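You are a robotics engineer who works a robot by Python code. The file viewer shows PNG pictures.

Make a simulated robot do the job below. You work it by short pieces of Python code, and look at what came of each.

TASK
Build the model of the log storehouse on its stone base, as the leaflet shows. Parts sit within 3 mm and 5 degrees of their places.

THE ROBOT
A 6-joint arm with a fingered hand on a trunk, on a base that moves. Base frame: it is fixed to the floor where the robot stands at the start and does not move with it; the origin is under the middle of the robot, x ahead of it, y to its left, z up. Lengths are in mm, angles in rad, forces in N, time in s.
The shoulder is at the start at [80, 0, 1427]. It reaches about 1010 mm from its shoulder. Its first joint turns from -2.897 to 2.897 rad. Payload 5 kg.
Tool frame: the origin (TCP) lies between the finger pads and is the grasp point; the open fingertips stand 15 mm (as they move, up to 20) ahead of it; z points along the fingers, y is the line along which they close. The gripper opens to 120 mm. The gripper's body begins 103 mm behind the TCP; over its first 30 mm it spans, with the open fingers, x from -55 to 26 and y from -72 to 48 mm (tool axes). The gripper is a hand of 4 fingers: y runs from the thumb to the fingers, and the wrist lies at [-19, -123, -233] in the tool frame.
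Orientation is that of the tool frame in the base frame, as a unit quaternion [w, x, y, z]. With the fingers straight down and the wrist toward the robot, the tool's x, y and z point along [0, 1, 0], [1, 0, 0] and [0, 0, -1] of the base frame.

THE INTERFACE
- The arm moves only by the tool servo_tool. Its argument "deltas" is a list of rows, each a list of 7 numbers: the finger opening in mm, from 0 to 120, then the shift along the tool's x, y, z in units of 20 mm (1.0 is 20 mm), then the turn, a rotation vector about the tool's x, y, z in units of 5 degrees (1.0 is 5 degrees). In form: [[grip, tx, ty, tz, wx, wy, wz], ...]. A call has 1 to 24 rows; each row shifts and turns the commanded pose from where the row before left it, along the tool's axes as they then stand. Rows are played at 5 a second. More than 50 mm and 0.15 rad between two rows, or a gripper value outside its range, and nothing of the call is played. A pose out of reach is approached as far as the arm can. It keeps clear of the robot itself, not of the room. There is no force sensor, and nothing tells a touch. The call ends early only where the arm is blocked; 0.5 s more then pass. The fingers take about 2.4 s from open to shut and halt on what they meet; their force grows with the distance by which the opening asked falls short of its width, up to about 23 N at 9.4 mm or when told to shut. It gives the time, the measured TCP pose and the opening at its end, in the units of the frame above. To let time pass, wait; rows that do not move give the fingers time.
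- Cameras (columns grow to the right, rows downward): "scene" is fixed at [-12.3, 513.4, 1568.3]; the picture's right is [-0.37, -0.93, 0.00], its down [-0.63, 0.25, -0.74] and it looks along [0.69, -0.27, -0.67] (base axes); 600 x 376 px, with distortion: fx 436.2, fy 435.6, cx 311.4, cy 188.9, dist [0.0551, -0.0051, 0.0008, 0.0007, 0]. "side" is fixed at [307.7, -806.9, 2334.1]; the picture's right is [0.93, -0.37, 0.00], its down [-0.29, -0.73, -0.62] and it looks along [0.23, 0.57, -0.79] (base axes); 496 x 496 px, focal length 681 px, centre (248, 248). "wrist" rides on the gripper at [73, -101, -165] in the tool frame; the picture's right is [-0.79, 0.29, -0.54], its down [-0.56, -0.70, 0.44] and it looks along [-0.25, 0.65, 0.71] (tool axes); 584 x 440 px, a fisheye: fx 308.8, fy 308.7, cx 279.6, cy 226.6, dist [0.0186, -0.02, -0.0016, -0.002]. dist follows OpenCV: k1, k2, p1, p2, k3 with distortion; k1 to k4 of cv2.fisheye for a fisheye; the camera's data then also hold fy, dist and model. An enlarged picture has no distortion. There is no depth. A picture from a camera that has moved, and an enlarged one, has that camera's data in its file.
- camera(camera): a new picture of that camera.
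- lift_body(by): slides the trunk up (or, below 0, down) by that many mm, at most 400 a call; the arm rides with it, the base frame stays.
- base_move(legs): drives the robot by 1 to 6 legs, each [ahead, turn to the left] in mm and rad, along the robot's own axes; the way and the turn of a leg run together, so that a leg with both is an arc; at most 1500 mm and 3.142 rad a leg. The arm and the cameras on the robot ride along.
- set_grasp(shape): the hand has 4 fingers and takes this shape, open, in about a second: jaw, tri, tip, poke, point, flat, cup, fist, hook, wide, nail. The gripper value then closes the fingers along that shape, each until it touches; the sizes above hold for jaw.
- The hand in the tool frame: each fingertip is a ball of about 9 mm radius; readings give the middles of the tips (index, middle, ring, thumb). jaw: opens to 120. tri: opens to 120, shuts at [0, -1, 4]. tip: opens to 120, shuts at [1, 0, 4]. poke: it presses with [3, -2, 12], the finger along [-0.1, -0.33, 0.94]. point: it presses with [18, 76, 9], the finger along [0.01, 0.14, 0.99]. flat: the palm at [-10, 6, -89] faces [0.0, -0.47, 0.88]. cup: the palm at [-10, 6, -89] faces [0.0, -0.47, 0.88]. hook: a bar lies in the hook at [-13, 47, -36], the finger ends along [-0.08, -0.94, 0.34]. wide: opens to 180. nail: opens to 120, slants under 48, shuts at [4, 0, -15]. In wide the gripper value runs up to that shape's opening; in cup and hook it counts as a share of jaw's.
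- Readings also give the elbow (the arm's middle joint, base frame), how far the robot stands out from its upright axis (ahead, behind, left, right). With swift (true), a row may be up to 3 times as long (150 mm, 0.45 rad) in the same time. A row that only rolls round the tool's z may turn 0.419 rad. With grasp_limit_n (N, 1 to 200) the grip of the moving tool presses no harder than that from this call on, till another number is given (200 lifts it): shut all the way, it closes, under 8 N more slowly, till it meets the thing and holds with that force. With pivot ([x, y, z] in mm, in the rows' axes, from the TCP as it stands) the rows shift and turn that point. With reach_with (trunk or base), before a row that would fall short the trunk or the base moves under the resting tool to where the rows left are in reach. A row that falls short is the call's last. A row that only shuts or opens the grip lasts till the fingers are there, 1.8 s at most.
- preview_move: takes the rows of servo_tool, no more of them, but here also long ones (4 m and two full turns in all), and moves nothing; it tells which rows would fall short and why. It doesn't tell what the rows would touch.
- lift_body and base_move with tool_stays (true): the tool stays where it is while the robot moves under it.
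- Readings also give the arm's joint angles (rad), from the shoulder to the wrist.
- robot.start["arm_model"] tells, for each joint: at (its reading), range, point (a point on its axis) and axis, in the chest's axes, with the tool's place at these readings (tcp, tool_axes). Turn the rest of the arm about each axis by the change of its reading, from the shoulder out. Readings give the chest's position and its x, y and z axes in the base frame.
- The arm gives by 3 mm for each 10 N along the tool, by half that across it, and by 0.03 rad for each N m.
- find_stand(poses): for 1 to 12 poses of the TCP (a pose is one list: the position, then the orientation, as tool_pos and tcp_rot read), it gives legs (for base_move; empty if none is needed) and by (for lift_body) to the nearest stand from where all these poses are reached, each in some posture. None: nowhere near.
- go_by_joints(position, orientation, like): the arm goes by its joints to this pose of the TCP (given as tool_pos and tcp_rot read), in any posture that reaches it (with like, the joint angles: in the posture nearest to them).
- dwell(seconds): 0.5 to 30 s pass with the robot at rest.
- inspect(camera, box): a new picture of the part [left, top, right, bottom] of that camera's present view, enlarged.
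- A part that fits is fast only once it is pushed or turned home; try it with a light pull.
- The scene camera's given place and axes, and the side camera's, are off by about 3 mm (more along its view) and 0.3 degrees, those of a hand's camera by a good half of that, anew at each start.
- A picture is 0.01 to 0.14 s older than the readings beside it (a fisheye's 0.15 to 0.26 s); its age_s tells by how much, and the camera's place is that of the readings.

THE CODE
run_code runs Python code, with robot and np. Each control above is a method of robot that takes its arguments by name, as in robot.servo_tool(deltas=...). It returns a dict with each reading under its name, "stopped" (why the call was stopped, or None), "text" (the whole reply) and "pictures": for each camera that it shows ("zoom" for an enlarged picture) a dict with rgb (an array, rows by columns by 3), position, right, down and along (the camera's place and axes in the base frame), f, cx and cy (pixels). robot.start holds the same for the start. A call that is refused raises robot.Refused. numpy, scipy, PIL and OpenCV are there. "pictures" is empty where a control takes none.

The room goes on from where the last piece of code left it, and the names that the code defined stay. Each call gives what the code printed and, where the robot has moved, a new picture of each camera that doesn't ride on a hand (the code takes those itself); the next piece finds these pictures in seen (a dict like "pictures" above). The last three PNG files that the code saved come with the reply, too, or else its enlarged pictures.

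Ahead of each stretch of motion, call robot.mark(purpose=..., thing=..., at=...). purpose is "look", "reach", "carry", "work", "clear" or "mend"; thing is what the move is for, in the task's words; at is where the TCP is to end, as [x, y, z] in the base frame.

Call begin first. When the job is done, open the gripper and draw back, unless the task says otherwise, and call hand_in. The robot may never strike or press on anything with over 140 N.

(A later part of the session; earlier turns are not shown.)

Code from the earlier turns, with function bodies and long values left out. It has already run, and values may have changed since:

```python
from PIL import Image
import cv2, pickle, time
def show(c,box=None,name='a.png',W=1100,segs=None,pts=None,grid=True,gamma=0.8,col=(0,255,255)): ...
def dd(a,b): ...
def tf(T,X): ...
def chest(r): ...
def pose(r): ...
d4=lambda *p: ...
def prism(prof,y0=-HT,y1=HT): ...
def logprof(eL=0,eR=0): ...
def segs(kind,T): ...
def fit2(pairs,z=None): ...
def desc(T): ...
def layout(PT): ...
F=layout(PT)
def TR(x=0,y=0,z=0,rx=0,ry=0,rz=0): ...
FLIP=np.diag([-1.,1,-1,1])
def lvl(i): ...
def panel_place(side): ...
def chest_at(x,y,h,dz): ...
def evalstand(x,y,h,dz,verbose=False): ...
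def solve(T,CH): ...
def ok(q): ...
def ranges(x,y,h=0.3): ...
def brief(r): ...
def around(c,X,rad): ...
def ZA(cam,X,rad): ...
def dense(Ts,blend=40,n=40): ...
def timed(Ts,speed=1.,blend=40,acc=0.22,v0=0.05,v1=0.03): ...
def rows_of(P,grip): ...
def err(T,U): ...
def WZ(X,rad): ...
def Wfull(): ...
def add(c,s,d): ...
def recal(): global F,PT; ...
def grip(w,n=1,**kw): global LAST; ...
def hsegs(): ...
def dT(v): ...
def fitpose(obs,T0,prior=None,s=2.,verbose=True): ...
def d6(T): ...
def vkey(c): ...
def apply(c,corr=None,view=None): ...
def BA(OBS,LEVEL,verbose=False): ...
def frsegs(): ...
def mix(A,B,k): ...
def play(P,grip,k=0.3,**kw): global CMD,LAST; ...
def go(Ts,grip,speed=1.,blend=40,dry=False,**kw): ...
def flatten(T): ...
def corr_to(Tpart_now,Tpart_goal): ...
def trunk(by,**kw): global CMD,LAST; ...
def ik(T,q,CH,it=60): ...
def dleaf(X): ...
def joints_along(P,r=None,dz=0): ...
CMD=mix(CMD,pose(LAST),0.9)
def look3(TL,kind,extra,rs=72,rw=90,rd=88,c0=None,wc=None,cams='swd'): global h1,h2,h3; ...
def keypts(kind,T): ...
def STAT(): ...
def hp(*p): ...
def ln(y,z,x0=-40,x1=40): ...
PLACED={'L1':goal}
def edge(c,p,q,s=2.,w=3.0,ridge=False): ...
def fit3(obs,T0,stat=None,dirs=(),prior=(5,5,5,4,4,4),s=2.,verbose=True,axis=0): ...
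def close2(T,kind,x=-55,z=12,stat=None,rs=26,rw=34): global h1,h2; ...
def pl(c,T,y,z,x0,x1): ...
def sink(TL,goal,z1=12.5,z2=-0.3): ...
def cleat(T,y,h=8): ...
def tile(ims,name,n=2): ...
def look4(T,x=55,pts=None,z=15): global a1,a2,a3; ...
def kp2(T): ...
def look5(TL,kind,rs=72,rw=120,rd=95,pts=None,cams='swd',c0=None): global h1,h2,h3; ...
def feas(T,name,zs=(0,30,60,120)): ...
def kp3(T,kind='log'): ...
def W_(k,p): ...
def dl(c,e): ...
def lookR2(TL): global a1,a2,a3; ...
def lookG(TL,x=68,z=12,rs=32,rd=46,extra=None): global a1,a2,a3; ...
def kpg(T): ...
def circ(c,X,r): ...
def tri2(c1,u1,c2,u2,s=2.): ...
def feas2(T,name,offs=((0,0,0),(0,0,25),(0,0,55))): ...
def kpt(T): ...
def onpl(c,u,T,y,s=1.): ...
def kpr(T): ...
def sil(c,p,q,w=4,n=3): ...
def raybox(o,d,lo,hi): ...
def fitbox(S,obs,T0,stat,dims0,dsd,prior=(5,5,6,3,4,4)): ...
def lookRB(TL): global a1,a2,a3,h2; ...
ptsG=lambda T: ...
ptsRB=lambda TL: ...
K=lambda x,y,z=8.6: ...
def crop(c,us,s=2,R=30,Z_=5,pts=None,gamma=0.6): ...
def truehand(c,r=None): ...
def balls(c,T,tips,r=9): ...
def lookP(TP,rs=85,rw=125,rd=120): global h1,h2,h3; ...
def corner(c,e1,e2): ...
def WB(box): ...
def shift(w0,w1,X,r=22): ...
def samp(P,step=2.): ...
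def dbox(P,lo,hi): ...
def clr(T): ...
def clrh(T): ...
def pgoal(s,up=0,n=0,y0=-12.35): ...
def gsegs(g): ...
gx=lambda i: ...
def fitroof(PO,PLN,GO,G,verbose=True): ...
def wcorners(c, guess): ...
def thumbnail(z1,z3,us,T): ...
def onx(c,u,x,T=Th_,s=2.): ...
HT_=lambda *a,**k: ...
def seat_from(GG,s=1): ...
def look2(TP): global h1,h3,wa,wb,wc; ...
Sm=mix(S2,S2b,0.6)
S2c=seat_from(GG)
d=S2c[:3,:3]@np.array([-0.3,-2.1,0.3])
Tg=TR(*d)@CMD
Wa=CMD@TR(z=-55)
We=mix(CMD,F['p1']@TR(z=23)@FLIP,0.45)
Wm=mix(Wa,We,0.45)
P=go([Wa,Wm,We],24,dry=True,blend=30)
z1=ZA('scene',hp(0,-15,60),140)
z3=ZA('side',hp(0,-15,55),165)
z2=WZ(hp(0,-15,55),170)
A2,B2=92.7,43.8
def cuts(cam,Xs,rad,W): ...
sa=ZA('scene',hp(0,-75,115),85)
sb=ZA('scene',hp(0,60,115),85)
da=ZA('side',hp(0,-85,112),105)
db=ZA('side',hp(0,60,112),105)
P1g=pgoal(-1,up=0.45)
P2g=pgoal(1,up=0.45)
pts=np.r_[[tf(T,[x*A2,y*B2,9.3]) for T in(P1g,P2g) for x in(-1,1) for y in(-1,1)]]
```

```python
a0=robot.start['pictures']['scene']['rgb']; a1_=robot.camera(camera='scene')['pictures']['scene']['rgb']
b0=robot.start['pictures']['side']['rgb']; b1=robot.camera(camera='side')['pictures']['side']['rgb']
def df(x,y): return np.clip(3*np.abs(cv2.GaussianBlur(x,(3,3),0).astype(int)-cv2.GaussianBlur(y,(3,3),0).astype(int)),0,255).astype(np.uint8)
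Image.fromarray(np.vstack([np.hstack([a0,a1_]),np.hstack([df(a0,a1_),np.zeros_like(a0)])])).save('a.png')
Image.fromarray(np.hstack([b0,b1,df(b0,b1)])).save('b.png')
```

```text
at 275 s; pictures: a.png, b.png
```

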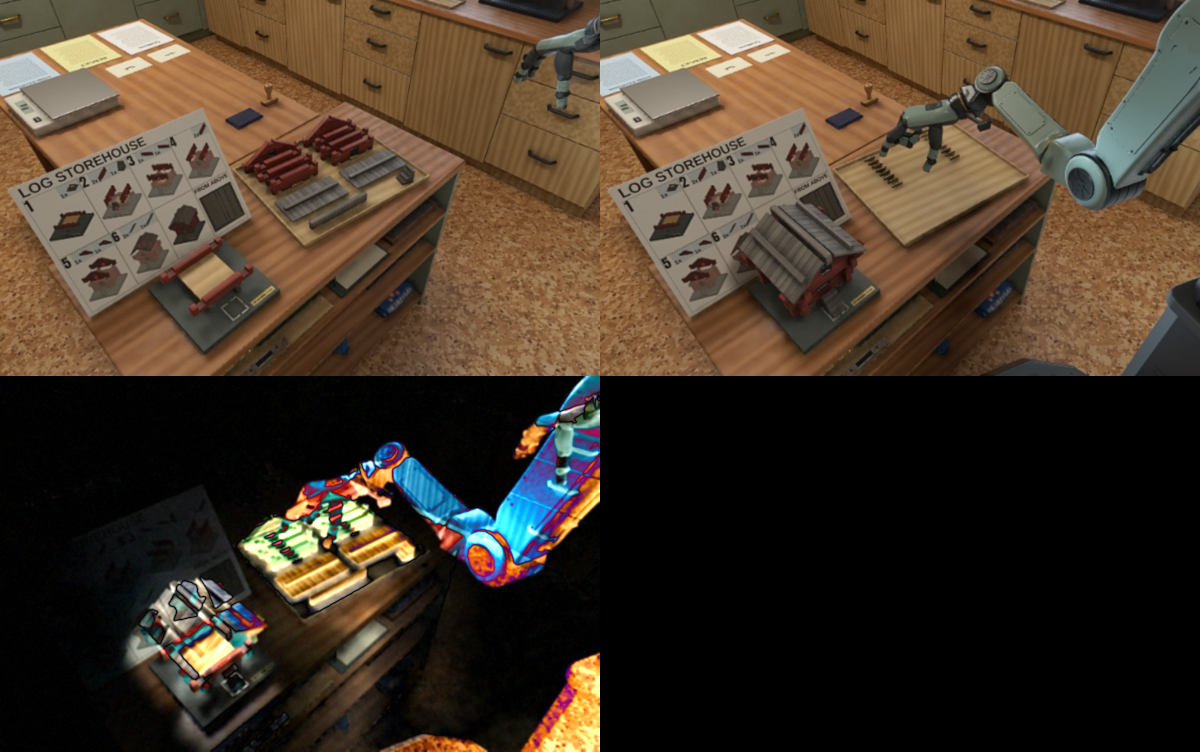

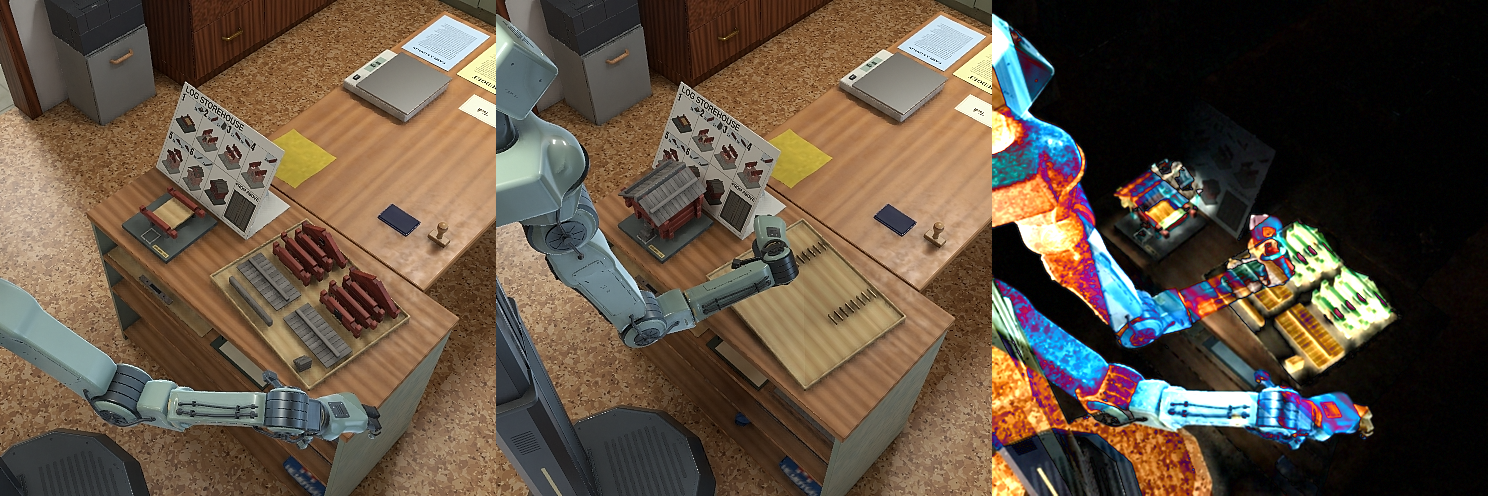

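Request:
hand_in()

```text
Handed in.
```

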